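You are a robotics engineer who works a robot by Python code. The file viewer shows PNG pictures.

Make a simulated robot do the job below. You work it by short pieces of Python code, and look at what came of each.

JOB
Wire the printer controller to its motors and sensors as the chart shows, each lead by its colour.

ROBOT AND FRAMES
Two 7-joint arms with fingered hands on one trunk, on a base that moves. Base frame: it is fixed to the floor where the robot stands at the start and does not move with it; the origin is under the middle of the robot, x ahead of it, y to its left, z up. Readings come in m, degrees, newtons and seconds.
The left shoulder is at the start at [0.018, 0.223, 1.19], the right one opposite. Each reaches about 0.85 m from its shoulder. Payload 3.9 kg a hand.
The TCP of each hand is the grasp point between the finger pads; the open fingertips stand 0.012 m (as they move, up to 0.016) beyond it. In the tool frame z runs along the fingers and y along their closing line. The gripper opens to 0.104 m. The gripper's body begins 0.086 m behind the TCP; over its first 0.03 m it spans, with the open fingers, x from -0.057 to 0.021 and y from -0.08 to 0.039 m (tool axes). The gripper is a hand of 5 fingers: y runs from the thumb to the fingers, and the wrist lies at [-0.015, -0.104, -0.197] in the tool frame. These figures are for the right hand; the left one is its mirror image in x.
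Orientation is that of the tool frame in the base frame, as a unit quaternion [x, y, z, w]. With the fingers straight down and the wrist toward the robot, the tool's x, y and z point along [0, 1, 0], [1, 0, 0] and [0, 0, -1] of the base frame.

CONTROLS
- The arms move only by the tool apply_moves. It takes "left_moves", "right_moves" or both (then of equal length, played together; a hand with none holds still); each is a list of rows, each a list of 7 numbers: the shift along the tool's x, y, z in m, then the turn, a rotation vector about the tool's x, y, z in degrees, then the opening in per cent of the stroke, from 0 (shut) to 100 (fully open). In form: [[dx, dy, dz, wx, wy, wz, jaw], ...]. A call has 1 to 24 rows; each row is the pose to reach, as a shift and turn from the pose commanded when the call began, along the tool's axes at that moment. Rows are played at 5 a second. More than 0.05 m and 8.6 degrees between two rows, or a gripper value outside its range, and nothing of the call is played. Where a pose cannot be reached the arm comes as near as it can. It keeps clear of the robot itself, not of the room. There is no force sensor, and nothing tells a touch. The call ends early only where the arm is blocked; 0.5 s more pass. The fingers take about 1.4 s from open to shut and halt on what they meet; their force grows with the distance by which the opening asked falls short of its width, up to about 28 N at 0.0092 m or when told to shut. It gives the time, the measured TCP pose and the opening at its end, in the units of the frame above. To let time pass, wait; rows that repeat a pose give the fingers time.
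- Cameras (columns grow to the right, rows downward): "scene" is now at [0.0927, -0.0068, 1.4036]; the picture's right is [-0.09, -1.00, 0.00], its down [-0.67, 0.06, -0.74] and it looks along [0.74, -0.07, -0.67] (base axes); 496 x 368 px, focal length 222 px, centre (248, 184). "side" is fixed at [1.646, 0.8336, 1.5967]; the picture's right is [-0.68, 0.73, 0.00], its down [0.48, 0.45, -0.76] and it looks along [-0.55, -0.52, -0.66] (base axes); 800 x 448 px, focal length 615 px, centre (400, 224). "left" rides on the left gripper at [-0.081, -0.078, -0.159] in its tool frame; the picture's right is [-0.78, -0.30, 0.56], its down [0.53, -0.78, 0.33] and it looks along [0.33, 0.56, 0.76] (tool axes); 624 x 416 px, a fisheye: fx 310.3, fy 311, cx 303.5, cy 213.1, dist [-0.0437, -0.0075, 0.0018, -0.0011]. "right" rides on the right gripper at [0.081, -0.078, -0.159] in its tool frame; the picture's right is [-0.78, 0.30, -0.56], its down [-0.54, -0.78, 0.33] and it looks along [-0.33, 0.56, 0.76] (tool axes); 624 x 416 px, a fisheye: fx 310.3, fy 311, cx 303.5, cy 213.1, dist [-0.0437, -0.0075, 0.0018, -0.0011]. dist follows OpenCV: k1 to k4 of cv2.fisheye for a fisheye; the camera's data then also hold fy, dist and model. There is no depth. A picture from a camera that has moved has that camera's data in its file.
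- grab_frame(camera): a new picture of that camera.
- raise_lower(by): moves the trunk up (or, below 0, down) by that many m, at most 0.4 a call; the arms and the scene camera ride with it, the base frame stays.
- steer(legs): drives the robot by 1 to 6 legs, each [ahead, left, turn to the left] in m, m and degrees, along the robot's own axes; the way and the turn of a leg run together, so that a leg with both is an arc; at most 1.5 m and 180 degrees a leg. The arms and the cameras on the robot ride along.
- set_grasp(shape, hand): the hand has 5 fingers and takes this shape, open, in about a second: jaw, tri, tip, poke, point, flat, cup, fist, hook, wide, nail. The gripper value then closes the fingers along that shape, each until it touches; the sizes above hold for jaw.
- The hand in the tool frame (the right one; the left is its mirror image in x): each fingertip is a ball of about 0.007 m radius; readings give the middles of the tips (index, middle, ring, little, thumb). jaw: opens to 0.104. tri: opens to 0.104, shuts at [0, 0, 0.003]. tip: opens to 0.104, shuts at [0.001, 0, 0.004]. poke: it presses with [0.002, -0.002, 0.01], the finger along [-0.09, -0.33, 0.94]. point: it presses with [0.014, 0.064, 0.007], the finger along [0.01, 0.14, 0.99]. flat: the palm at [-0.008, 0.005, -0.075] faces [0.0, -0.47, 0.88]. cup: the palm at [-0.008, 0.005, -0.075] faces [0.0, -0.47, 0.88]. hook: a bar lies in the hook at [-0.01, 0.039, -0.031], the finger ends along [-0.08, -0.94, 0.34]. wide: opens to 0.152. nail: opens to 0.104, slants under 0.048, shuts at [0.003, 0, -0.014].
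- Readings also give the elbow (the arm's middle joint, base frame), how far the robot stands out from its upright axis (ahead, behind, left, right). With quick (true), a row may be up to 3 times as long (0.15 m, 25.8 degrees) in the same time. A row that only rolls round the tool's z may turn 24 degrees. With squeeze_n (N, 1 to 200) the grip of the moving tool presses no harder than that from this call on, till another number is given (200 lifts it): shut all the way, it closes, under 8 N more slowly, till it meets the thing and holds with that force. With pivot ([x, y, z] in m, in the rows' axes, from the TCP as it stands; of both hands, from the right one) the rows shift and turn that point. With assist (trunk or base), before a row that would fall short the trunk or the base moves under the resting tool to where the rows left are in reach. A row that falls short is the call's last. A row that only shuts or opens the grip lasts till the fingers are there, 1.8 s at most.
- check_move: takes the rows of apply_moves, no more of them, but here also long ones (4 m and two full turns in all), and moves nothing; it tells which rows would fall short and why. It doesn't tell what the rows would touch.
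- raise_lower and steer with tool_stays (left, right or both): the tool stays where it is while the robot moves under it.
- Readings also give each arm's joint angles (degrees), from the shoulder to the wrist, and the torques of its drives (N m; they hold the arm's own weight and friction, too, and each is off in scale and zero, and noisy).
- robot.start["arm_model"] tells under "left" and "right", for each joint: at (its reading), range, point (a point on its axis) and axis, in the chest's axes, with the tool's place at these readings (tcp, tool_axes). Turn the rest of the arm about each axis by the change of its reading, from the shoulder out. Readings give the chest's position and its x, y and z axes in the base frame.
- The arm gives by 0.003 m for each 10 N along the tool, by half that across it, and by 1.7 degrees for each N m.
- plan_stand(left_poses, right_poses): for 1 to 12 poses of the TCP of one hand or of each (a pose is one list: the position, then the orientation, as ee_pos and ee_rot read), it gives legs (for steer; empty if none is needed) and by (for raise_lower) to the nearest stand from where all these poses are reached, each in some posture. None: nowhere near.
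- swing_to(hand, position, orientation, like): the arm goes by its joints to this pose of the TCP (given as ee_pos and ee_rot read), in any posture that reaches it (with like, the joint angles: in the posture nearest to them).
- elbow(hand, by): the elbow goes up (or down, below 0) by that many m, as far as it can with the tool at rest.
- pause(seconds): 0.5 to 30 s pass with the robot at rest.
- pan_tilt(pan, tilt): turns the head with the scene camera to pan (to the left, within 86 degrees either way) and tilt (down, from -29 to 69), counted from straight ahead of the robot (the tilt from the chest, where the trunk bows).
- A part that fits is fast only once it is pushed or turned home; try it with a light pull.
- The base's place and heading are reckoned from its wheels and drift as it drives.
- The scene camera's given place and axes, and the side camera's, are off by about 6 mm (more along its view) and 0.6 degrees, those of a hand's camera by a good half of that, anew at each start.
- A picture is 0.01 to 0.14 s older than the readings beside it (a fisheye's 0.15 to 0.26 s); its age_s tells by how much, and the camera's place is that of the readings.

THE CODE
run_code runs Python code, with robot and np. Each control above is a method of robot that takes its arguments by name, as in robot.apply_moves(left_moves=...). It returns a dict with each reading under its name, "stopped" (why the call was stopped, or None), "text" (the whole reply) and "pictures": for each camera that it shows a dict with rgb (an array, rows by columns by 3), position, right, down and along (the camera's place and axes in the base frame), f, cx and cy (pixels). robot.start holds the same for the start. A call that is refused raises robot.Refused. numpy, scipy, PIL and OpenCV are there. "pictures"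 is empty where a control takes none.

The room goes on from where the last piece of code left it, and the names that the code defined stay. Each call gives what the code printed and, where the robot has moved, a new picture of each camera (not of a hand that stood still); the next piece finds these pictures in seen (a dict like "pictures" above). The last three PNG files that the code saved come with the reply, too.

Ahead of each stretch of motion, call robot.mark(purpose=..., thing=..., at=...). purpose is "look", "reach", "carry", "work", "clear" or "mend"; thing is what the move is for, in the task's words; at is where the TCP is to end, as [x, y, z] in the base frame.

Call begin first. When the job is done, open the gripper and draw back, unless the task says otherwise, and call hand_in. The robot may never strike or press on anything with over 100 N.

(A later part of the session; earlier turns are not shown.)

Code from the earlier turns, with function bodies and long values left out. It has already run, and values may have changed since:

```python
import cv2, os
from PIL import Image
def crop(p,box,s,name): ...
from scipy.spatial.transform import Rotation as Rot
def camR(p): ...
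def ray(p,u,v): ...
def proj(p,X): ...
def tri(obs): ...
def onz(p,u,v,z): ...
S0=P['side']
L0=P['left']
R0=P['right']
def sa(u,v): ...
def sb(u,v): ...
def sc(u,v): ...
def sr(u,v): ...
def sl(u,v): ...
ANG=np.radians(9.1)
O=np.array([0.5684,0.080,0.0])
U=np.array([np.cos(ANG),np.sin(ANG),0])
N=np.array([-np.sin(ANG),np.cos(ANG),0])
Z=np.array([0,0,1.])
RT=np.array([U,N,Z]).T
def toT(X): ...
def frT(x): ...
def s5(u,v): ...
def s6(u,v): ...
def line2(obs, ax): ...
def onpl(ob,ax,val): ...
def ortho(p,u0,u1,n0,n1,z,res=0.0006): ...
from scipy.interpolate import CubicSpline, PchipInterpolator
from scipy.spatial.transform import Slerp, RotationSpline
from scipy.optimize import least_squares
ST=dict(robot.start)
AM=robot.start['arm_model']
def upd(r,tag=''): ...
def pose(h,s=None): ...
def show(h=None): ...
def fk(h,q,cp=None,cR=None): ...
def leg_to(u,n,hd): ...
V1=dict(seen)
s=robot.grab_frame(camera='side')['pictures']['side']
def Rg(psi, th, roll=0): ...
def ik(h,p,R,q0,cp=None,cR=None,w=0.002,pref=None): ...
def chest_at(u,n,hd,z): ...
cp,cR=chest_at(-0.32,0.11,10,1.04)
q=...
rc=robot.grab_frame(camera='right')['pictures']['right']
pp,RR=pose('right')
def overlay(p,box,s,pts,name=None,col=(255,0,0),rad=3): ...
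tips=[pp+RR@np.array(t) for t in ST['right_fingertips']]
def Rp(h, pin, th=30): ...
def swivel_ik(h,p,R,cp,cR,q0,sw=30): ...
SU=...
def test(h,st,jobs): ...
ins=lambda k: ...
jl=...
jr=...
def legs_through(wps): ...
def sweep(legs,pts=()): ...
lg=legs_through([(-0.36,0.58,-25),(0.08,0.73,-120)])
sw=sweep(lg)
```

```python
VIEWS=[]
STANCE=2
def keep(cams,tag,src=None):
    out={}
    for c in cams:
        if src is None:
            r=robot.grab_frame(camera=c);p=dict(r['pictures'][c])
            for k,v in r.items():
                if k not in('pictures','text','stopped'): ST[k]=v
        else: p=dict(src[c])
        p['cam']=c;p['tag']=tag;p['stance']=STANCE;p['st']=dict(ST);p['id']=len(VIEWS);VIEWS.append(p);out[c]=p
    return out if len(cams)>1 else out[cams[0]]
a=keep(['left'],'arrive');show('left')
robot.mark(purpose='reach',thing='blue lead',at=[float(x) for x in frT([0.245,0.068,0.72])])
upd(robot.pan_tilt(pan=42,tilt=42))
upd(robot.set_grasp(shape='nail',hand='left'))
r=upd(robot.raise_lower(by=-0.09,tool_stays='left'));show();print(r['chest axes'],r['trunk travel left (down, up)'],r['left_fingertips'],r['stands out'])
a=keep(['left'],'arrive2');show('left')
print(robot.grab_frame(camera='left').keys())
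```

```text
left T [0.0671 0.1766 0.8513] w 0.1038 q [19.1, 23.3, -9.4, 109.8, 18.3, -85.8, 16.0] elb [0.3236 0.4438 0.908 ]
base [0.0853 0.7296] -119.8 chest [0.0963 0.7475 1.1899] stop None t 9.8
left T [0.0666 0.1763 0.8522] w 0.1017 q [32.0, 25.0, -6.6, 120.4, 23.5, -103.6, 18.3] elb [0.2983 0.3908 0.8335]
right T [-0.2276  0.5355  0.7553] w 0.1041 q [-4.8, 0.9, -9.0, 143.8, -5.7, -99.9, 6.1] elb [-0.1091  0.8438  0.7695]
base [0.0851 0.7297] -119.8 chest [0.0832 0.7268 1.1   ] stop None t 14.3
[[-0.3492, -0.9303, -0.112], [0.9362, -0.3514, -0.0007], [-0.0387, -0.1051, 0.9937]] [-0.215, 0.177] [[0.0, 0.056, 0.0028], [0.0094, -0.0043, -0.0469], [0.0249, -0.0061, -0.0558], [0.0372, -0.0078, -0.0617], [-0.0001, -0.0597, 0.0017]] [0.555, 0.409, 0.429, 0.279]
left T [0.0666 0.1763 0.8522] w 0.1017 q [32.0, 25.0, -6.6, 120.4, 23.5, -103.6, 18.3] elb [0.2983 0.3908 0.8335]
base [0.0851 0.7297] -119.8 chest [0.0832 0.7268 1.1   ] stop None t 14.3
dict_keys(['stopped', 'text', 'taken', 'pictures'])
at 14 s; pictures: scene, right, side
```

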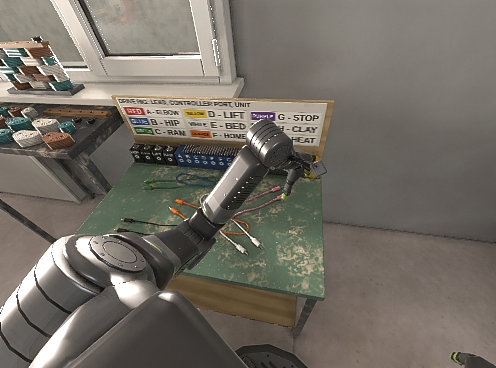

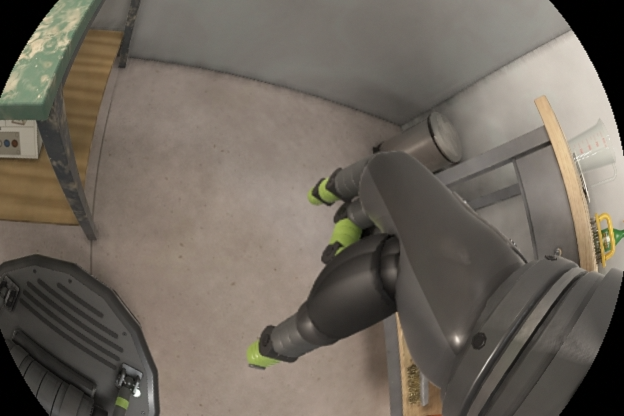

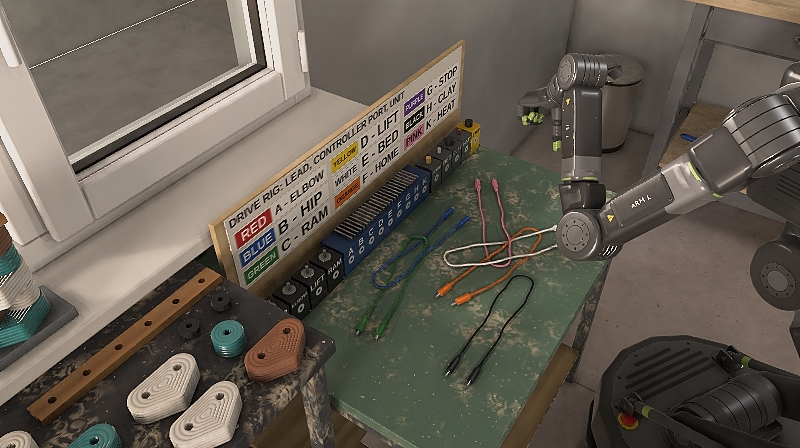

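```python
CMD={};JAW={'left':100,'right':100}
def sync(h=None):
    for a in ([h] if h else ['left','right']): CMD[a]=pose(a)
sync()
def rdist(A,B): return np.degrees(np.linalg.norm(Rot.from_matrix(A.T@B).as_rotvec()))
def plan(h,wps,vmax=0.04,wmax=7.0,nmin=2,ease=True):
    # wps: list of (pos(base), R, jaw); smooth path from the commanded pose
    p0,R0=CMD[h];ps=[p0]+[np.array(w[0],float) for w in wps];Rs=[R0]+[w[1] for w in wps];js=[JAW[h]]+[w[2] for w in wps]
    s=np.r_[0,np.cumsum([max(np.linalg.norm(ps[i+1]-ps[i])/vmax,rdist(Rs[i],Rs[i+1])/wmax,0.05) for i in range(len(wps))])]
    fp=PchipInterpolator(s,np.array(ps));fj=PchipInterpolator(s,js)
    if len(wps)>1:
        qs=[Rot.from_matrix(R).as_quat() for R in Rs]
        for i in range(1,len(qs)):
            if qs[i]@qs[i-1]<0: qs[i]=-qs[i]
        fq=PchipInterpolator(s,np.array(qs));fR=lambda t:Rot.from_quat(fq(t)).as_matrix()
    else:
        sl=Slerp(s,Rot.from_matrix(Rs));fR=lambda t:sl(np.clip(t,0,s[-1])).as_matrix()
    tt=np.linspace(0,s[-1],400);pp=fp(tt);RR=fR(tt)
    dr=np.degrees(np.linalg.norm(Rot.from_matrix(np.einsum('nji,njk->nik',RR[:-1],RR[1:])).as_rotvec(),axis=1))
    L=np.r_[0,np.cumsum(np.maximum(np.maximum(np.linalg.norm(np.diff(pp,axis=0),axis=1)/vmax,dr/wmax),1e-6))]
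    n=max(nmin,int(np.ceil(L[-1]+(2 if ease else 0)-1e-3)))
    v=np.ones(n)
    if ease and n>=3:
        v[0]=.4;v[-1]=.3
        if n>=5: v[1]=.8;v[-2]=.65
    t=np.interp(np.cumsum(v)/v.sum()*L[-1],L,tt)
    return [(fp(x),fR(x),float(np.clip(fj(x),0,100))) for x in t]
def rows_of(h,seq):
    p0,R0=CMD[h]
    return [[*map(float,R0.T@(p-p0)),*map(float,np.degrees(Rot.from_matrix(R0.T@R).as_rotvec())),float(j)] for p,R,j in seq]
def play(seqs,**kw):
    n=max(len(s) for s in seqs.values());seqs={h:s+[s[-1]]*(n-len(s)) for h,s in seqs.items()}
    k=int(np.ceil(n/24));m=int(np.ceil(n/k))
    for i in range(0,n,m):
        r=upd(robot.apply_moves(**{h+'_moves':rows_of(h,s[i:i+m]) for h,s in seqs.items()},**kw),'move')
        for h,s in seqs.items():
            CMD[h]=s[i:i+m][-1][:2];JAW[h]=s[i:i+m][-1][2]
        if r['stopped']:
            print('STOPPED',r['stopped'])
            for h in seqs: sync(h)
            break
    for h in seqs:
        p,R=pose(h);print(' %s T'%h,toT(p),'err mm',((p-CMD[h][0])@RT*1000).round(1),'deg',round(rdist(R,CMD[h][1]),2),'w',ST[h+'_gripper_width'],'t',ST['time_s'])
    return r
def go(h,wps,vmax=0.04,wmax=7.0,nmin=2,ease=True,**kw): return play({h:plan(h,wps,vmax,wmax,nmin,ease)},**kw)
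def chk(h,wps):
    seq=plan(h,wps);k=max(1,int(np.ceil(len(seq)/24)));r=robot.check_move(**{h+'_moves':rows_of(h,seq[::-1][::k][::-1])});print(r['text'].split('\n')[0] if 'every row' in r['text'] else r['text'])
def mark(p,t,x): robot.mark(purpose=p,thing=t,at=[round(float(v),4) for v in x])
def tips(h):
    f=np.array(ST[h+'_fingertips']);return f[0],f[4]
w=[(frT([0.245,0.075,0.79]),Rp('left',180),26)]
chk('left',w)
mark('reach','blue lead, first plug',frT([0.245,0.068,0.712]))
r=go('left',w);show('left');print(tips('left'),list(r['pictures']))
a=keep(['left'],'aboveblue');crop(a,(0,0,624,416),2.2,'a.png')
```

```text
every row is in reach
 left T [0.2441 0.0753 0.7906] err mm [-0.9  0.3  0.6] deg 0.31 w 0.0332 t 16.4
left T [0.2441 0.0753 0.7906] w 0.0332 q [16.9, 25.8, 32.7, 99.9, 40.9, -81.5, 16.5] elb [0.358  0.4461 0.8122]
base [0.0851 0.7297] -119.8 chest [0.0829 0.7258 1.0987] stop None t 16.4
(array([-0.0024,  0.0226, -0.0142]), array([-0.002 , -0.0179, -0.0159])) []
at 17 s; pictures: scene, left, side, a.png
```

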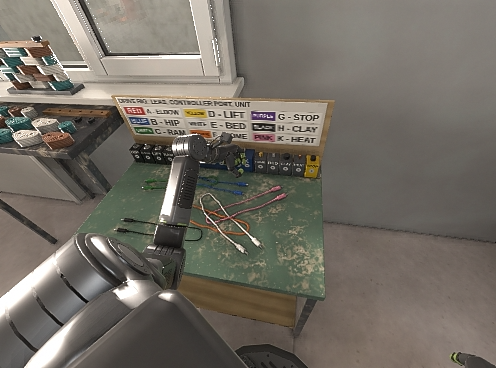

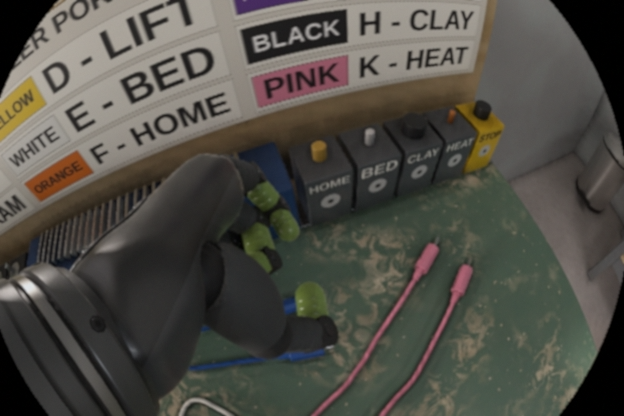

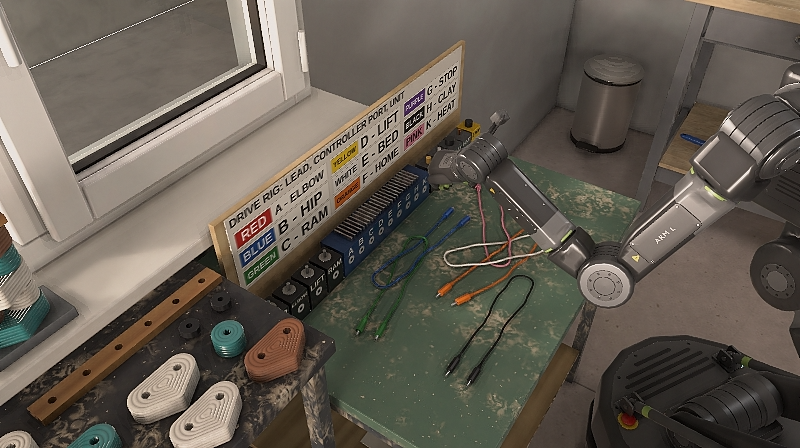

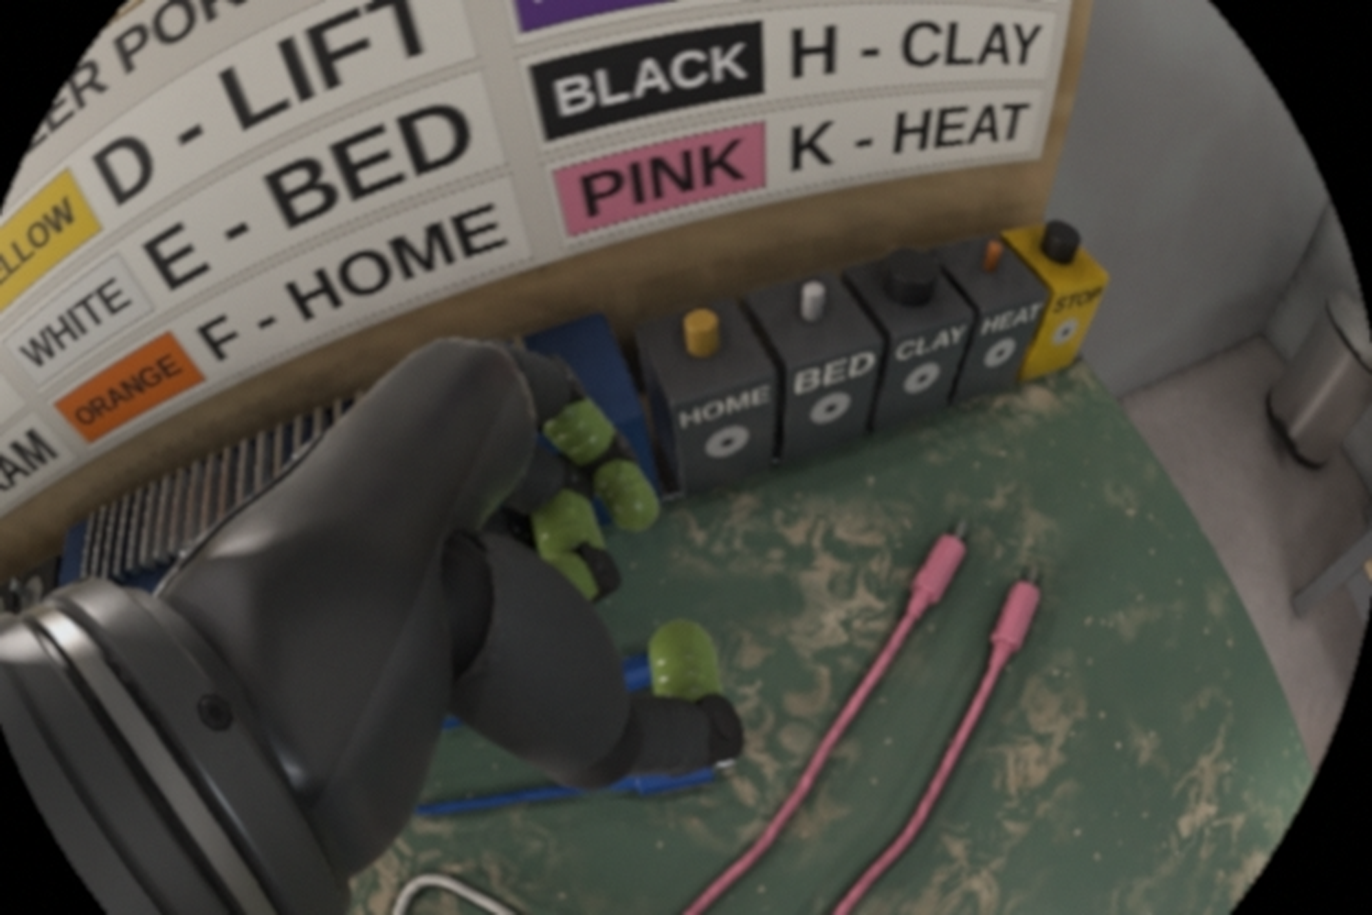

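```python
def addview(p,cam,tag,st):
    p=dict(p);p.update(cam=cam,tag=tag,stance=st,id=len(VIEWS));VIEWS.append(p);return p
vS=addview(S0,'side','side0',-1);addview(L0,'left','L0',0);addview(R0,'right','R0',0);addview(V1['left'],'left','L1',1);addview(V1['right'],'right','R1',1)
CAL={'left':np.zeros(6),'right':np.zeros(6),'side':np.zeros(6),'scene':np.zeros(6)}
STN={k:np.array([O[0],O[1],ANG]) for k in (-1,0,1,2)}
GEO={'ZT':0.706,'ZS':0.748}; DV={}
def rv(w): return cv2.Rodrigues(np.asarray(w,float))[0]
def V(p,cal=None,stn=None,dv=None):
    c=CAL[p['cam']] if cal is None else cal;s=STN[-1 if p['cam']=='side' else p['stance']] if stn is None else stn
    d=DV.get(p['id'],np.zeros(6)) if dv is None else dv
    if '_R' not in p: p['_R']=camR(p)
    R=p['_R'];pos=p['position']+R@(c[:3]+d[:3]);R=R@rv(c[3:]+d[3:])
    Q=rv([0,0,s[2]]);pos=(pos-[s[0],s[1],0])@Q;R=Q.T@R
    o={k:p[k] for k in('f','cx','cy','fy','dist','model','rgb','cam') if k in p};o.update(position=pos,R=R,right=R[:,0],down=R[:,1],along=R[:,2]);return o
def dirs(p,uv):
    uv=np.asarray(uv,float).reshape(-1,2)
    if p.get('model')=='fisheye':
        x=(uv[:,0]-p['cx'])/p['f'];y=(uv[:,1]-p['cy'])/p['fy'];td=np.hypot(x,y)+1e-12;k=p['dist'];t=td.copy()
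        for _ in range(20): t=td/(1+k[0]*t**2+k[1]*t**4+k[2]*t**6+k[3]*t**8)
        return np.stack([x/td*np.sin(t),y/td*np.sin(t),np.cos(t)],1)
    d=np.stack([(uv[:,0]-p['cx'])/p['f'],(uv[:,1]-p['cy'])/p['f'],np.ones(len(uv))],1);return d/np.linalg.norm(d,axis=1)[:,None]
def hit(c,d,ax,val):
    D=d@c['R'].T;return c['position']+D*((val-c['position'][ax])/D[:,ax])[:,None]
def handmask(cam,shape):
    m=np.full(shape[:2],255,np.uint8)
    if cam in('left','right'):
        poly=np.array([(0,255),(65,255),(120,205),(190,143),(245,148),(310,175),(320,250),(335,300),(368,345),(362,385),(300,378),(205,335),(170,415),(0,415)])
        if cam=='right': poly=np.c_[607-poly[:,0],poly[:,1]];poly[poly[:,0]==607,0]=623
        cv2.fillPoly(m,[poly.astype(np.int32)],0)
        yy,xx=np.mgrid[:shape[0],:shape[1]];m[np.hypot(xx-303.5,yy-213)>305]=0
    return m
def warp(c,X,maxr=None):
    q=proj(c,X).astype(np.float32);im=cv2.remap(c['rgb'],q[...,0],q[...,1],cv2.INTER_CUBIC)
    m=cv2.remap(handmask(c['cam'],c['rgb'].shape),q[...,0],q[...,1],cv2.INTER_NEAREST)>0
    m&=((X-c['position'])@c['along'])>0.02
    return im,m
RES=0.001;GU=np.arange(0.755,-0.035,-RES);GN=np.arange(0.008,0.41,RES)
def tabmap(p):
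    c=V(p);uu,nn=np.meshgrid(GU,GN);X=np.stack([uu,nn,np.full_like(uu,GEO['ZT'])],-1);im,m=warp(c,X)
    D=X-c['position'];r=np.linalg.norm(D,axis=-1);fp=r/c['f']/np.sqrt(np.abs(D[...,2])/r)
    m&=fp<(0.003 if p['cam']=='side' else 0.0021)
    f=im.astype(np.float32);s=f.sum(-1)+1;g=np.log(f[...,0]+8)
    rr,gg,bb=f[...,0]/s,f[...,1]/s,f[...,2]/s
    bad=(bb>0.36)|(rr>0.42)|(gg>0.46)|((rr>gg+0.02)&(bb>gg-0.03))|(s<95)|(s>520)
    m&=~(cv2.dilate(bad.astype(np.uint8),np.ones((7,7),np.uint8))>0)
    g=cv2.GaussianBlur(g,(0,0),1.0)-cv2.GaussianBlur(g,(0,0),6)
    return g,m,im
def subpix(r):
    j,i=np.unravel_index(np.argmax(r),r.shape)
    if j in(0,r.shape[0]-1) or i in(0,r.shape[1]-1): return None
    f=lambda a,b,c:0.5*(a-c)/(a-2*b+c-1e-12)
    return i+f(r[j,i-1],r[j,i],r[j,i+1]),j+f(r[j-1,i],r[j,i],r[j+1,i]),r[j,i]
def match(pa,pb,ma,mb,S=14,H=16,thr=0.72):
    ga,ka,_=ma;gb,kb,_=mb;A=[];B=[]
    for y in range(H+S,ga.shape[0]-H-S,20):
        for x in range(H+S,ga.shape[1]-H-S,20):
            if ka[y-H:y+H+1,x-H:x+H+1].mean()<0.97 or kb[y-H:y+H+1,x-H:x+H+1].mean()<0.9: continue
            t=ga[y-H:y+H+1,x-H:x+H+1]
            if t.std()<0.018: continue
            s=subpix(cv2.matchTemplate(gb[y-H-S:y+H+S+1,x-H-S:x+H+S+1],t,cv2.TM_CCOEFF_NORMED))
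            if s is None or s[2]<thr: continue
            A.append([GU[x],GN[y],GEO['ZT']]);B.append([GU[x]-(s[0]-S)*RES,GN[y]+(s[1]-S)*RES,GEO['ZT']])
    if len(A)<3: return None
    A=np.array(A);B=np.array(B)
    return dirs(pa,proj(V(pa),A)),dirs(pb,proj(V(pb),B)),np.median(B-A,0)
use=[v for v in VIEWS if v['tag']!='arrive']
MAPS={v['id']:tabmap(v) for v in use};PAIRS={}
for i,a in enumerate(use):
    for b in use[i+1:]:
        m=match(a,b,MAPS[a['id']],MAPS[b['id']],S=20)
        if m: PAIRS[a['id'],b['id']]=m;print(a['tag'],b['tag'],len(m[0]),(m[2]*1000).round(1))
def face(p,u0=-0.03,u1=0.75,res=0.0004,n=0.0,z0=0.70,z1=0.80):
    us=np.arange(u1,u0,-res);zs=np.arange(z1,z0,-res);uu,zz=np.meshgrid(us,zs)
    im,m=warp(V(p),np.stack([uu,np.full_like(uu,n),zz],-1));return im,m,us,zs
Image.fromarray(np.vstack([face(v,-0.04,0.5)[0] for v in use])).save('a.png')
```

```text
arrive2 aboveblue 29 [ 1.9 -3.1  0. ]
arrive2 side0 7 [-11.5   0.7   0. ]
arrive2 L0 19 [-9.9 -3.2  0. ]
arrive2 L1 52 [-6.1 -2.4  0. ]
arrive2 R1 33 [-7.9  3.9  0. ]
aboveblue side0 7 [-14.3   1.    0. ]
aboveblue L0 39 [-12.4  -0.3   0. ]
aboveblue L1 33 [-8.9  0.9  0. ]
aboveblue R1 41 [-10.6   7.2   0. ]
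side0 L0 3 [ 2.1 -2.8  0. ]
side0 L1 28 [ 4.4 -5.1  0. ]
L0 L1 17 [2.8 1.4 0. ]
L0 R1 32 [1.3 7.7 0. ]
L1 R1 34 [-1.1  5.7  0. ]
at 17 s; pictures: a.png
```

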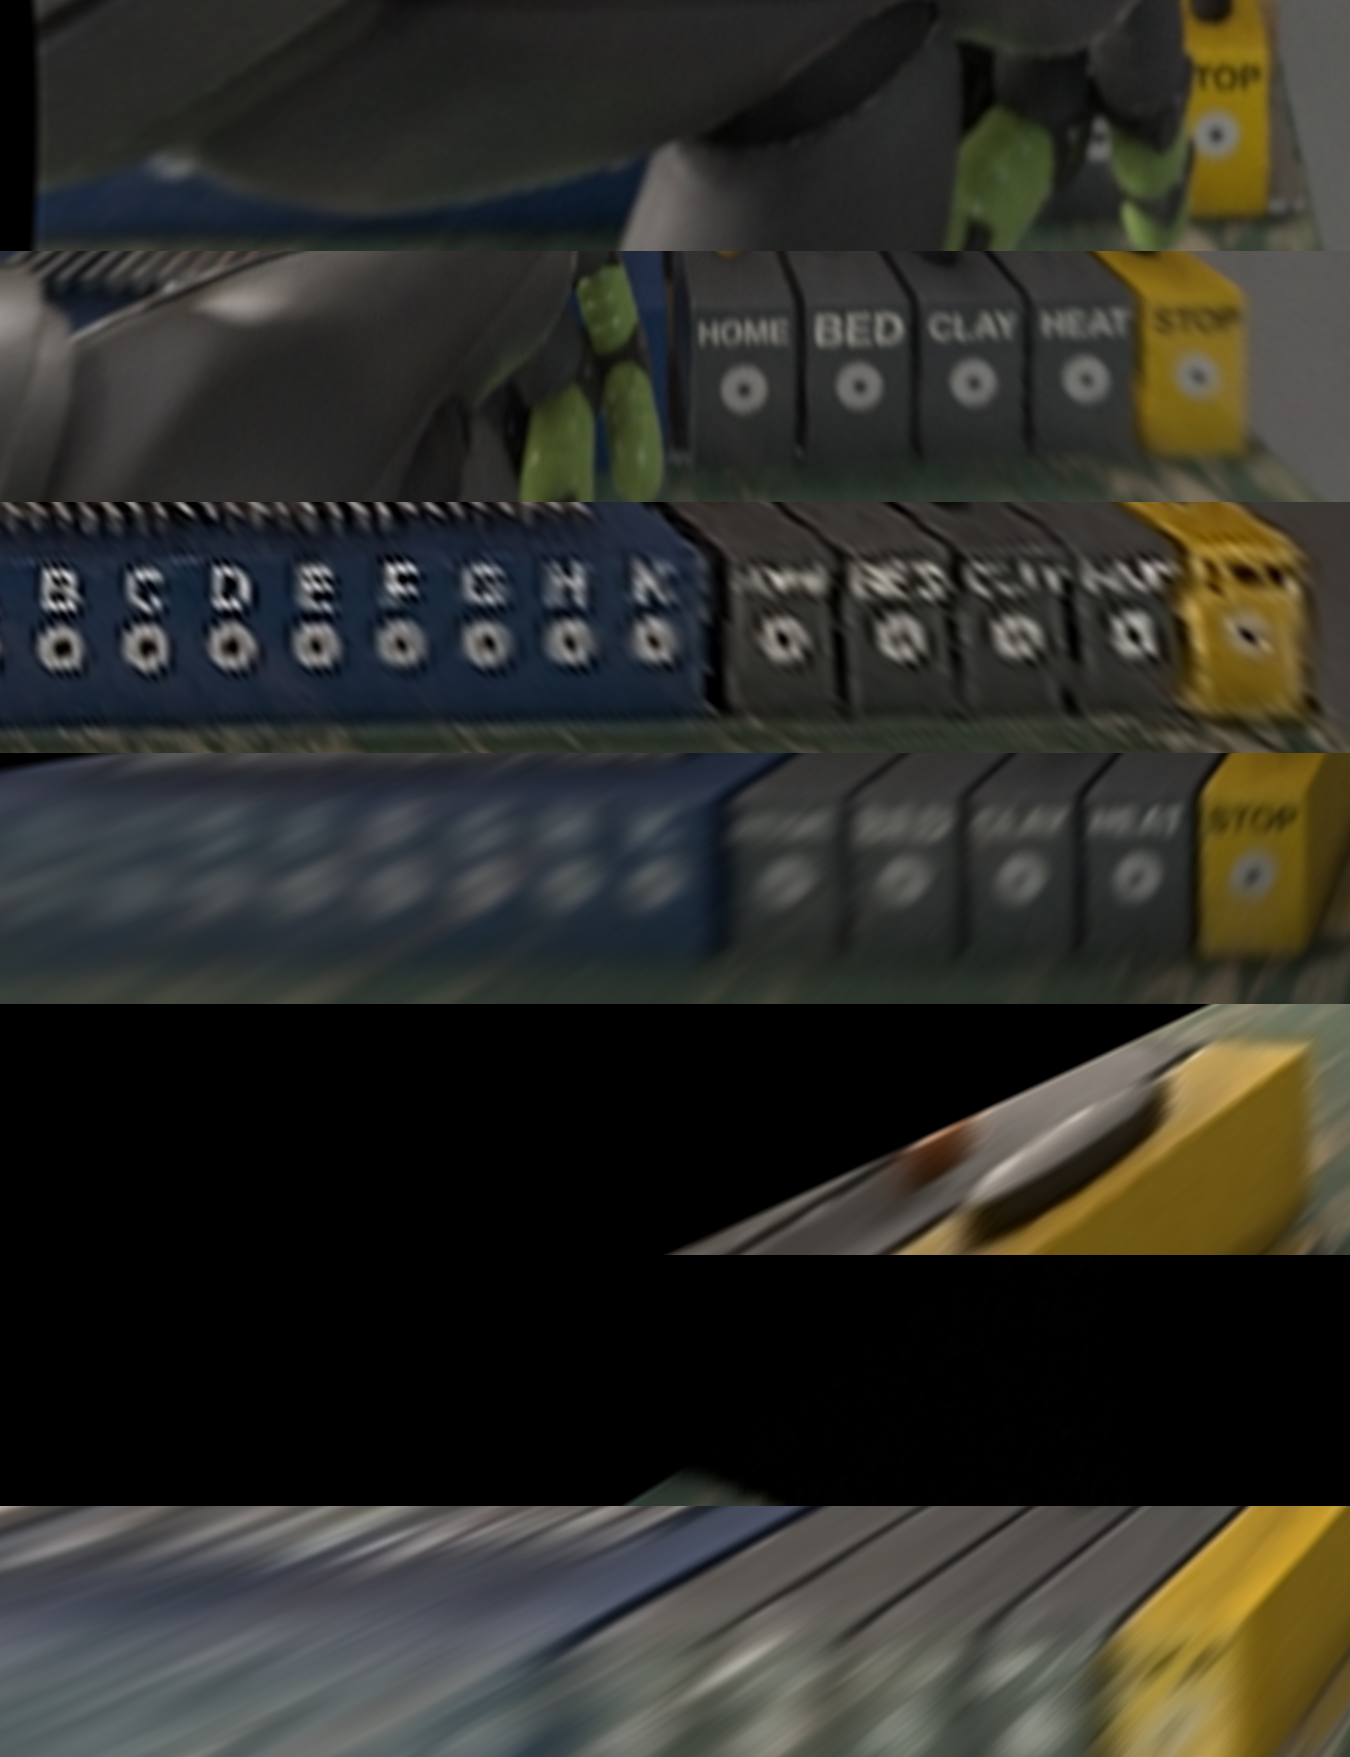

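```python
NAMES=list(SU);GEO.update(ds=0.047,uK=0.238,dc=0.0342,uR=0.563,dm=0.0505)
def sockets(G=None):
    G=G or GEO
    us=[i*G['ds'] for i in range(5)]+[G['uK']+i*G['dc'] for i in range(9)]+[G['uR']+i*G['dm'] for i in range(4)]
    return {k:np.array([u,0,G['ZS']]) for k,u in zip(NAMES,us)}
yy,xx=np.mgrid[-30:31,-30:31];rr_=np.hypot(xx,yy)*0.4
RINGT=cv2.GaussianBlur(((rr_<9)&(rr_>3.2)).astype(np.float32),(0,0),2.5)
def rings(p,S=0.016,thr=0.75,names=None):
    c=V(p);out={}
    for k,X in sockets().items():
        if names and k not in names: continue
        D=c['position']-X;r=np.linalg.norm(D)
        if D[1]/r<0.17: continue
        m_=int(S/0.0004)+30;g=np.arange(-m_,m_+1)*0.0004;uu,zz=np.meshgrid(X[0]-g,X[2]-g)
        im,m=warp(c,np.stack([uu,0*uu,zz],-1));f=im.min(-1).astype(np.float32)
        s=subpix(cv2.matchTemplate(f,RINGT,cv2.TM_CCOEFF_NORMED))
        if s is None or s[2]<thr or m[int(s[1]):int(s[1])+61,int(s[0]):int(s[0])+61].mean()<0.85: continue
        Y=np.array([X[0]-(s[0]+30-m_)*0.0004,0,X[2]-(s[1]+30-m_)*0.0004])
        out[k]=(dirs(p,proj(c,Y))[0],round(float(s[2]),2),((Y-X)*1000).round(1)[[0,2]])
    return out
RINGS={}
for v in use:
    RINGS[v['id']]=rings(v,S=0.018);print(v['tag'],{k:(a[1],tuple(a[2])) for k,a in RINGS[v['id']].items()})
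def BA(verbose=True,free_views=None):
    ids=sorted(set([i for k in PAIRS for i in k]+[i for i in RINGS if RINGS[i]]));sts=sorted(set(-1 if VIEWS[i]['cam']=='side' else VIEWS[i]['stance'] for i in ids)-{-1})
    gk=['ZT','ZS','ds','uK','dc','uR','dm'];cams=['left','right','side'];hv=[i for i in ids if VIEWS[i]['cam']!='side']
    x0=np.r_[np.concatenate([CAL[c] for c in cams]),np.concatenate([STN[s] for s in sts]),[GEO[k] for k in gk],np.concatenate([DV.get(i,np.zeros(6)) for i in hv])]
    def un(x):
        cal={c:x[6*i:6*i+6] for i,c in enumerate(cams)};o=18;stn={s:x[o+3*i:o+3*i+3] for i,s in enumerate(sts)};stn[-1]=stn[0];o+=3*len(sts)
        G=dict(zip(gk,x[o:o+7]));o+=7;return cal,stn,G,{i:x[o+6*j:o+6*j+6] for j,i in enumerate(hv)}
    def res(x,parts=False):
        cal,stn,G,dv=un(x);C={i:V(VIEWS[i],cal[VIEWS[i]['cam']],stn[-1 if VIEWS[i]['cam']=='side' else VIEWS[i]['stance']],dv.get(i,np.zeros(6))) for i in ids}
        a=[];b=[];SK=sockets(G)
        for (i,j),m in PAIRS.items():
            Xi=hit(C[i],m[0],2,G['ZT']);Xj=hit(C[j],m[1],2,G['ZT'])
            sg=np.hypot(np.linalg.norm(Xi-C[i]['position'],axis=1)/C[i]['f'],np.linalg.norm(Xj-C[j]['position'],axis=1)/C[j]['f'])*0.35
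            a.append(((Xi-Xj)[:,:2]/sg[:,None]).ravel())
        for i in ids:
            for k,o_ in RINGS.get(i,{}).items():
                d=(SK[k]-C[i]['position'])@C[i]['R'];b.append((d/np.linalg.norm(d)-o_[0])*C[i]['f']/0.2)
        a=np.concatenate(a);b=np.concatenate(b);hub=lambda r:r/np.sqrt(np.sqrt(1+(r/1.5)**2))
        pr=[cal[c]/np.r_[[.003]*3,[.005]*3] for c in('left','right')]+[cal['side']/np.r_[.006,.006,.012,[.01]*3]]+[d/np.r_[[.0004]*3,[.0015]*3] for d in dv.values()]
        pr+=[(stn[s]-[0.5684,0.08,np.radians(9.1)])/[.03,.03,.03] for s in sts]+[(np.array([G[k] for k in gk])-[.706,.748,.047,.238,.034,.563,.05])/.01]
        if parts: return a,b
        return np.r_[hub(a),hub(b),np.concatenate(pr)]
    s=least_squares(res,x0,x_scale=0.001,method='lm',max_nfev=8*len(x0));cal,stn,G,dv=un(s.x)
    CAL.update(cal);STN.update(stn);GEO.update(G);DV.update(dv);a,b=res(s.x,True)
    if verbose:
        sd=np.sqrt(np.diag(np.linalg.inv(s.jac.T@s.jac)));c2,s2,G2,_=un(sd)
        print('rms',np.sqrt(np.mean(a**2)).round(2),np.sqrt(np.mean(b**2)).round(2),len(a),len(b))
        for c in cams: print(c,(cal[c][:3]*1000).round(1),np.degrees(cal[c][3:]).round(2),'+-',(c2[c][:3]*1000).round(1))
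        for k in sts[-3:]: print('stance',k,stn[k][:2],np.degrees(stn[k][2]).round(2),'+-',(s2[k][:2]*1000).round(1))
        print({k:(round(G[k],5),round(G2[k]*1000,2)) for k in gk})
BA()
```

```text
arrive2 {}
aboveblue {'CLAY': (0.97, (np.float64(16.7), np.float64(-0.4))), 'BED': (0.98, (np.float64(15.4), np.float64(-1.7))), 'HOME': (0.98, (np.float64(14.5), np.float64(-3.1)))}
side0 {'STOP': (0.83, (np.float64(0.8), np.float64(-0.7))), 'HEAT': (0.88, (np.float64(-0.2), np.float64(-1.0))), 'CLAY': (0.89, (np.float64(-0.8), np.float64(-1.5))), 'BED': (0.91, (np.float64(-1.2), np.float64(-2.1))), 'HOME': (0.93, (np.float64(-1.3), np.float64(-2.7))), 'K': (0.93, (np.float64(0.5), np.float64(-3.2))), 'H': (0.94, (np.float64(-0.1), np.float64(-3.8))), 'G': (0.95, (np.float64(-0.8), np.float64(-4.3))), 'F': (0.96, (np.float64(-0.8), np.float64(-4.5))), 'E': (0.96, (np.float64(-1.2), np.float64(-5.1))), 'D': (0.94, (np.float64(-1.5), np.float64(-5.5))), 'C': (0.94, (np.float64(-1.6), np.float64(-5.9))), 'B': (0.94, (np.float64(-1.7), np.float64(-6.3))), 'A': (0.94, (np.float64(-2.3), np.float64(-6.6))), 'RAM': (0.97, (np.float64(-3.7), np.float64(-7.3))), 'LIFT': (0.96, (np.float64(-3.1), np.float64(-8.1))), 'ELBOW': (0.96, (np.float64(-2.4), np.float64(-8.5)))}
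L0 {'STOP': (0.89, (np.float64(-0.9), np.float64(3.2))), 'HEAT': (0.91, (np.float64(-1.8), np.float64(2.8))), 'CLAY': (0.88, (np.float64(-2.3), np.float64(2.5))), 'BED': (0.86, (np.float64(-2.6), np.float64(1.5))), 'HOME': (0.83, (np.float64(-3.0), np.float64(1.2))), 'K': (0.79, (np.float64(-0.3), np.float64(0.5))), 'H': (0.77, (np.float64(-0.1), np.float64(-0.0)))}
R0 {}
L1 {}
R1 {}
rms 0.65 0.23 748 81
left [-2.4  2.   3.4] [-0.02  0.25  0.23] +- [1.1 1.3 2. ]
right [ 3.8  3.4 -1.3] [-0.32  0.02 -0.07] +- [2.  1.6 1.9]
side [-0.9 -0.   6.8] [-0.19 -0.04  0.17] +- [4.1 3.  6.6]
stance 0 [0.5715 0.0802] 9.33 +- [2.2 1.2]
stance 1 [0.5731 0.0797] 9.16 +- [2.3 1.6]
stance 2 [0.5849 0.0795] 9.85 +- [1.2 2.3]
{'ZT': (np.float64(0.70122), np.float64(1.66)), 'ZS': (np.float64(0.74114), np.float64(1.62)), 'ds': (np.float64(0.04688), np.float64(0.19)), 'uK': (np.float64(0.23945), np.float64(0.99)), 'dc': (np.float64(0.03392), np.float64(0.15)), 'uR': (np.float64(0.56057), np.float64(2.2)), 'dm': (np.float64(0.05094), np.float64(0.37))}
at 17 s; pictures: none, as the robot has not moved
```

```python
def setframe():
    global O,ANG,U,N,RT
    s=STN[STANCE];O=np.array([s[0],s[1],0]);ANG=s[2];U=np.array([np.cos(ANG),np.sin(ANG),0]);N=np.array([-np.sin(ANG),np.cos(ANG),0]);RT=np.array([U,N,Z]).T
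def addcal(v,S=8,top=4,ring=True,Sr=0.008,quiet=False):
    MAPS[v['id']]=tabmap(v);ov=sorted([((MAPS[v['id']][1]&m[1]).sum(),i) for i,m in MAPS.items() if i!=v['id']],reverse=True)[:top+2];got=[]
    for o_,i in ov:
        m=match(VIEWS[i],v,MAPS[i],MAPS[v['id']],S=S)
        if m: got.append((len(m[0]),i,m))
    for n_,i,m in sorted(got,key=lambda t:-t[0])[:top]:
        PAIRS[i,v['id']]=m
    if not quiet: print(v['tag'],[(VIEWS[i]['tag'],n_,(m[2][:2]*1000).round(1).tolist()) for n_,i,m in sorted(got,key=lambda t:-t[0])[:top]])
    RINGS[v['id']]=rings(v,S=Sr,thr=0.85) if ring else {}
    if not quiet: print('   rings',{k:(a[1],a[2].tolist()) for k,a in RINGS[v['id']].items()})
MAPS={};PAIRS={};RINGS={}
for v in VIEWS:
    if v['tag'] not in('arrive2',): addcal(v,top=5,quiet=True)
BA();setframe()
def top(p,u0,u1,n0,n1,z=None,res=0.0002,marks=(),gain=1.0):
    z=GEO['ZT']+0.0065 if z is None else z
    us=np.arange(u1,u0,-res);ns=np.arange(n0,n1,res);uu,nn=np.meshgrid(us,ns)
    im,_=warp(V(p),np.stack([uu,nn,np.full_like(uu,z)],-1));im=np.clip(im*gain,0,255).astype(np.uint8)
    st=0.05 if (u1-u0)>0.25 else 0.01
    for u in np.arange(np.ceil(u0/st)*st,u1,st):
        x=int(round((u1-u)/res));cv2.line(im,(x,0),(x,8),(255,255,0),1);cv2.putText(im,'%.2f'%u,(x-14,20),0,0.35,(255,255,0),1)
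    for n in np.arange(np.ceil(n0/st)*st,n1,st):
        y=int(round((n-n0)/res));cv2.line(im,(0,y),(8,y),(255,255,0),1);cv2.putText(im,'%.2f'%n,(10,y+4),0,0.35,(255,255,0),1)
    for X in marks: cv2.drawMarker(im,(int(round((u1-X[0])/res)),int(round((X[1]-n0)/res))),(255,0,0),0,7,1)
    return im
def save(im,name='a.png'): Image.fromarray(im).save(name)
T_={v['tag']:v for v in VIEWS}
save(np.vstack([np.hstack([top(T_[k],0.19,0.31,0.04,0.13,gain=1.4) for k in ks]) for ks in(('arrive','R1'),('side0','aboveblue'))]))
show('left')
```

```text
rms 0.19 0.2 1002 75
left [-1.4  2.8  3.5] [-0.05  0.22  0.21] +- [1.1 1.3 2. ]
right [ 3.2  4.1 -1. ] [-0.33  0.   -0.08] +- [1.9 1.5 1.8]
side [0.9 0.  8.1] [-0.2  -0.08  0.15] +- [4.  3.2 6.5]
stance 0 [0.5707 0.0801] 9.38 +- [2.2 1.2]
stance 1 [0.5722 0.0795] 9.2 +- [2.3 1.6]
stance 2 [0.5839 0.08  ] 9.82 +- [1.1 2.3]
{'ZT': (np.float64(0.70044), np.float64(1.66)), 'ZS': (np.float64(0.74042), np.float64(1.62)), 'ds': (np.float64(0.04692), np.float64(0.19)), 'uK': (np.float64(0.23952), np.float64(1.03)), 'dc': (np.float64(0.03391), np.float64(0.15)), 'uR': (np.float64(0.56055), np.float64(2.2)), 'dm': (np.float64(0.05093), np.float64(0.37))}
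left T [0.2298 0.075  0.7906] w 0.0332 q [16.9, 25.8, 32.7, 99.9, 40.9, -81.5, 16.5] elb [0.3483 0.4443 0.8122]
base [0.079  0.7313] -120.5 chest [0.0768 0.7274 1.0987] stop None t 16.4
at 17 s; pictures: a.png
```

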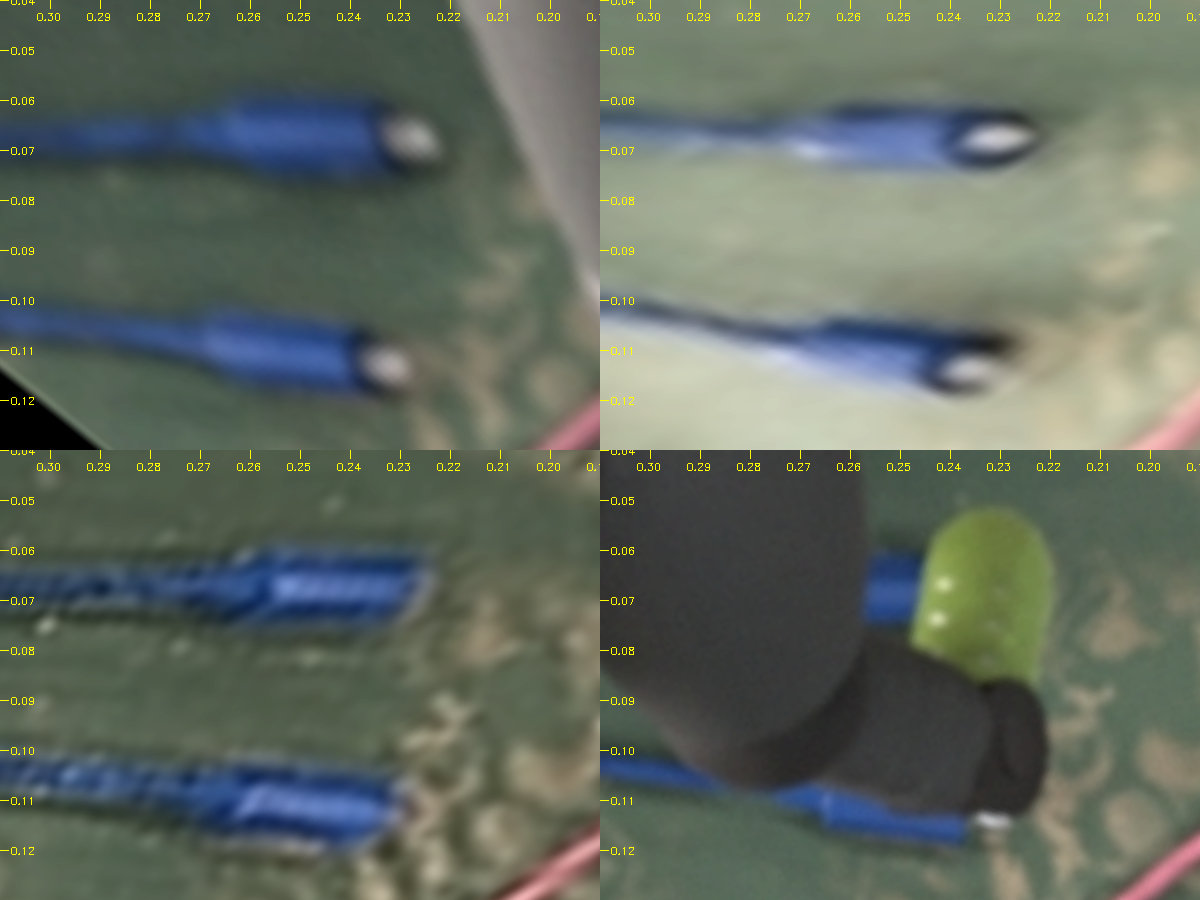

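```python
mark('reach','blue lead, first plug',frT([0.247,0.0675,0.712]))
r=upd(robot.set_grasp(shape='tip',hand='left'));JAW['left']=100;print(r['left_fingertips'])
TH=40
def tcp_for(h,X,R,pp=(0.001,0,0.006)):
    pp=np.array(pp,float)*([-1,1,1] if h=='left' else 1);return frT(X)-R@pp
R=Rp('left',180,TH)
r=go('left',[(tcp_for('left',[0.247,0.0675,0.735],R),R,24)],vmax=0.02,nmin=6);print(r['left_fingertips'])
a=keep(['left'],'b1near');crop(a,(150,110,470,400),4,'a.png');show('left')
```

```text
[[0.0002, 0.0532, 0.004], [0.0095, -0.0035, -0.0476], [0.0244, -0.0073, -0.0558], [0.0357, -0.0084, -0.0629], [-0.001, -0.0582, 0.0015]]
 left T [0.2496 0.0676 0.7405] err mm [-2.   0.1  1.5] deg 0.15 w 0.0227 t 20.2
[[-0.0009, 0.0192, 0.0049], [0.0095, -0.0035, -0.0476], [0.0244, -0.0073, -0.0558], [0.0357, -0.0084, -0.0629], [0.0001, -0.0209, 0.0031]]
left T [0.2496 0.0676 0.7405] w 0.0227 q [14.7, 23.1, 39.0, 88.1, 51.1, -72.8, 6.2] elb [0.3382 0.4628 0.8023]
base [0.079  0.7313] -120.5 chest [0.0768 0.7274 1.0986] stop None t 20.2
at 20 s; pictures: scene, left, side, a.png
```

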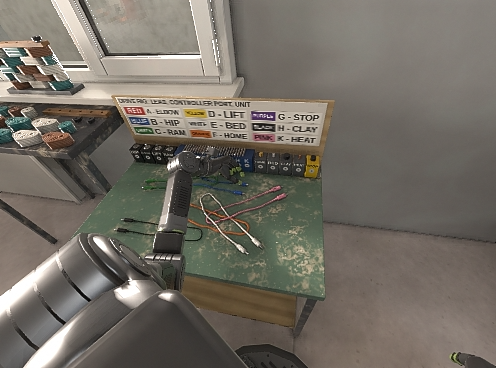

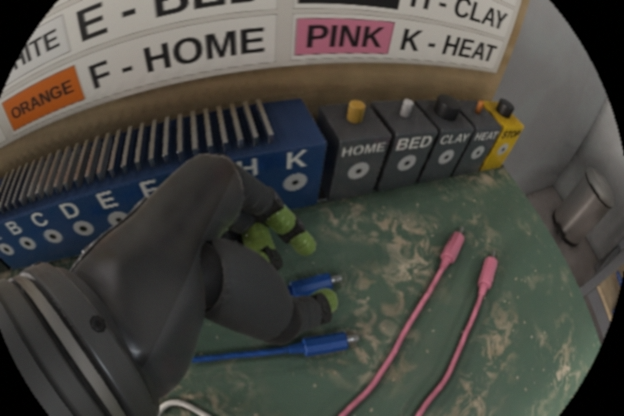

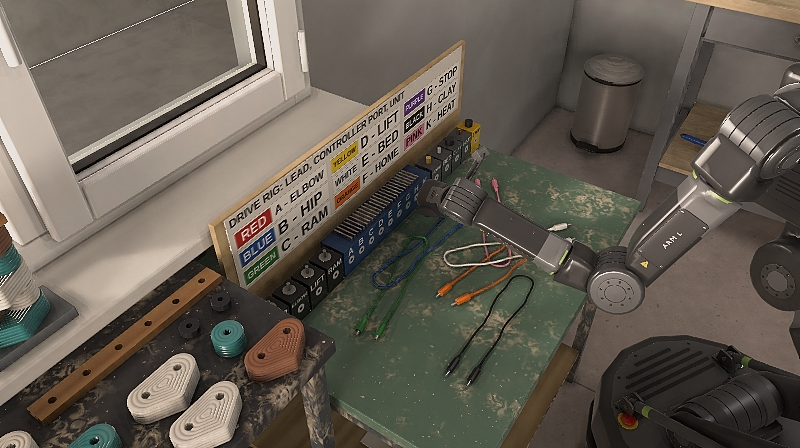

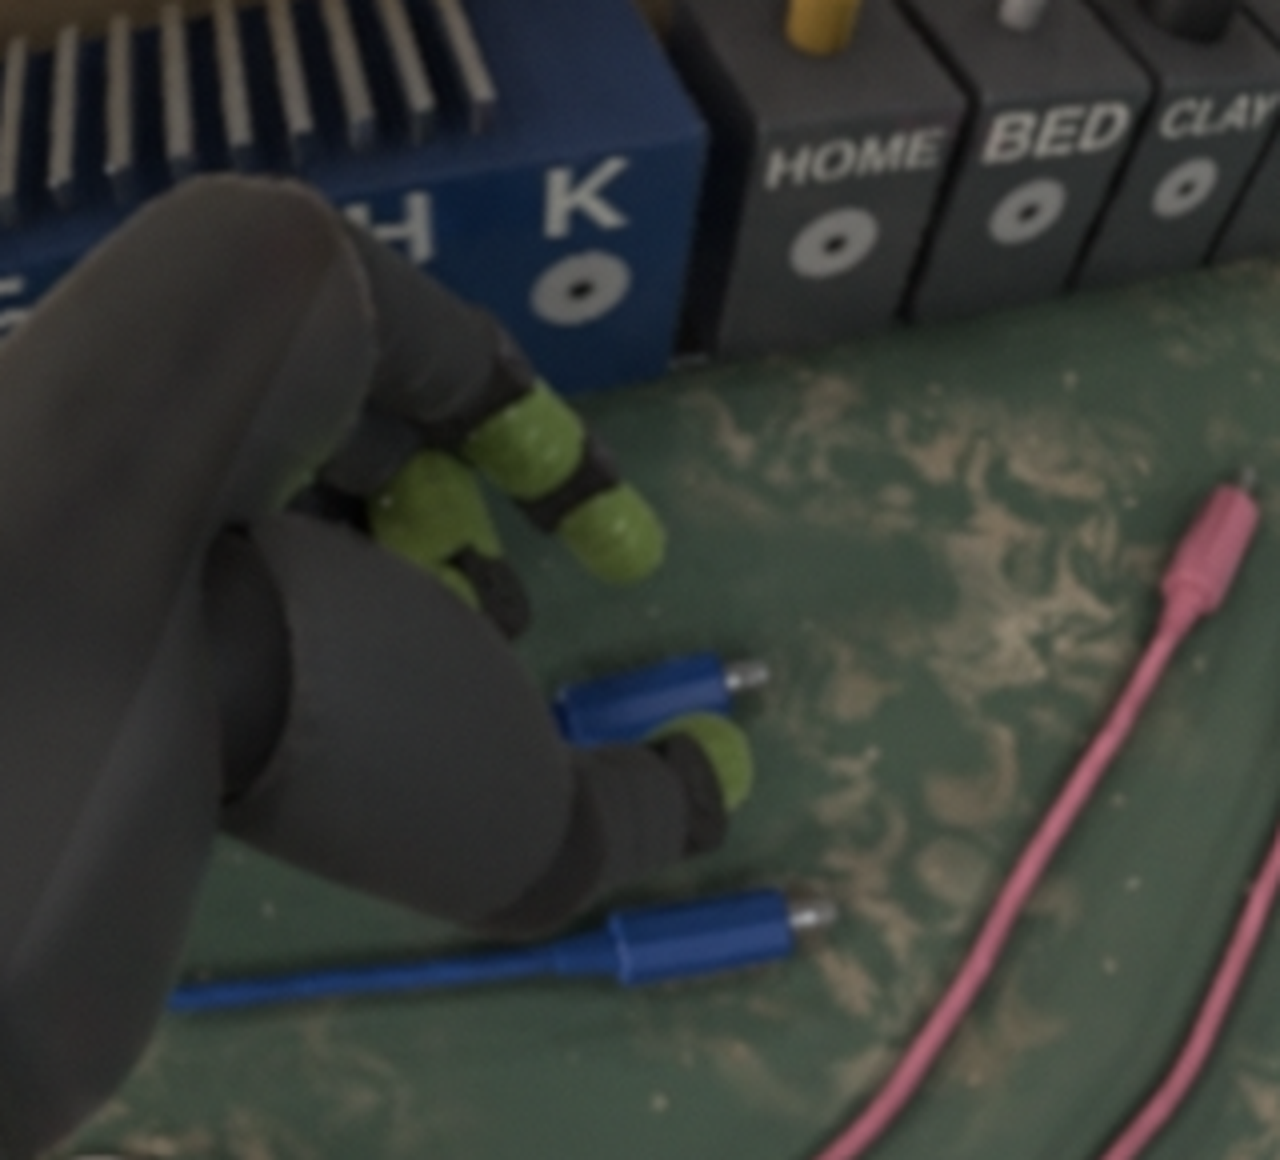

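```python
addcal(a);BA();setframe()
def tipsT(h,s=None):
    s=s or ST;p,R=pose(h,s);return [toT(p+R@np.array(s[h+'_fingertips'][i])) for i in(0,4)]
print(tipsT('left'))
c=V(a);im=overlay(c,(260,200,380,370),6,tipsT('left'),rad=4)
for X in tipsT('left'):
    q=(proj(c,X)+.5-[260,200])*6;cv2.circle(im,(int(q[0]),int(q[1])),int(0.007/np.linalg.norm(X-c['position'])*310*6),(255,255,0),1)
t_=top(a,0.205,0.285,0.04,0.142,res=0.0001,gain=1.4);save(np.hstack([im[:1020],t_[:1020]]))
```

```text
b1near [('aboveblue', 70, [-2.0, 0.7]), ('L0', 60, [-2.1, 0.3]), ('R1', 52, [-2.2, 0.6]), ('arrive', 35, [-0.5, 1.8])]
   rings {'STOP': (0.89, [-1.5, 0.7]), 'HEAT': (0.95, [-1.4, 0.7]), 'CLAY': (0.97, [-1.4, 0.6]), 'BED': (0.98, [-1.3, 0.4]), 'HOME': (0.99, [-1.2, 0.3]), 'C': (0.98, [-0.0, -0.3]), 'B': (0.98, [0.3, -0.4])}
rms 0.56 0.24 1436 96
left [-1.6  3.8  3.3] [-0.06  0.23  0.24] +- [1.  1.2 1.8]
right [ 2.3  3.6 -1.7] [-0.34 -0.05 -0.09] +- [1.8 1.4 1.7]
side [ 6.1 -1.4 14.1] [-0.18 -0.2   0.2 ] +- [3.7 2.7 6. ]
stance 0 [0.5692 0.0809] 9.41 +- [2.1 1. ]
stance 1 [0.5705 0.0807] 9.28 +- [2.1 1.4]
stance 2 [0.5848 0.0816] 9.87 +- [0.8 2.2]
{'ZT': (np.float64(0.70143), np.float64(1.33)), 'ZS': (np.float64(0.74129), np.float64(1.32)), 'ds': (np.float64(0.04673), np.float64(0.17)), 'uK': (np.float64(0.23839), np.float64(0.93)), 'dc': (np.float64(0.03374), np.float64(0.14)), 'uR': (np.float64(0.55797), np.float64(1.99)), 'dm': (np.float64(0.05071), np.float64(0.36))}
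[array([0.2446, 0.0467, 0.7373]), array([0.2465, 0.0868, 0.738 ])]
at 20 s; pictures: a.png
```

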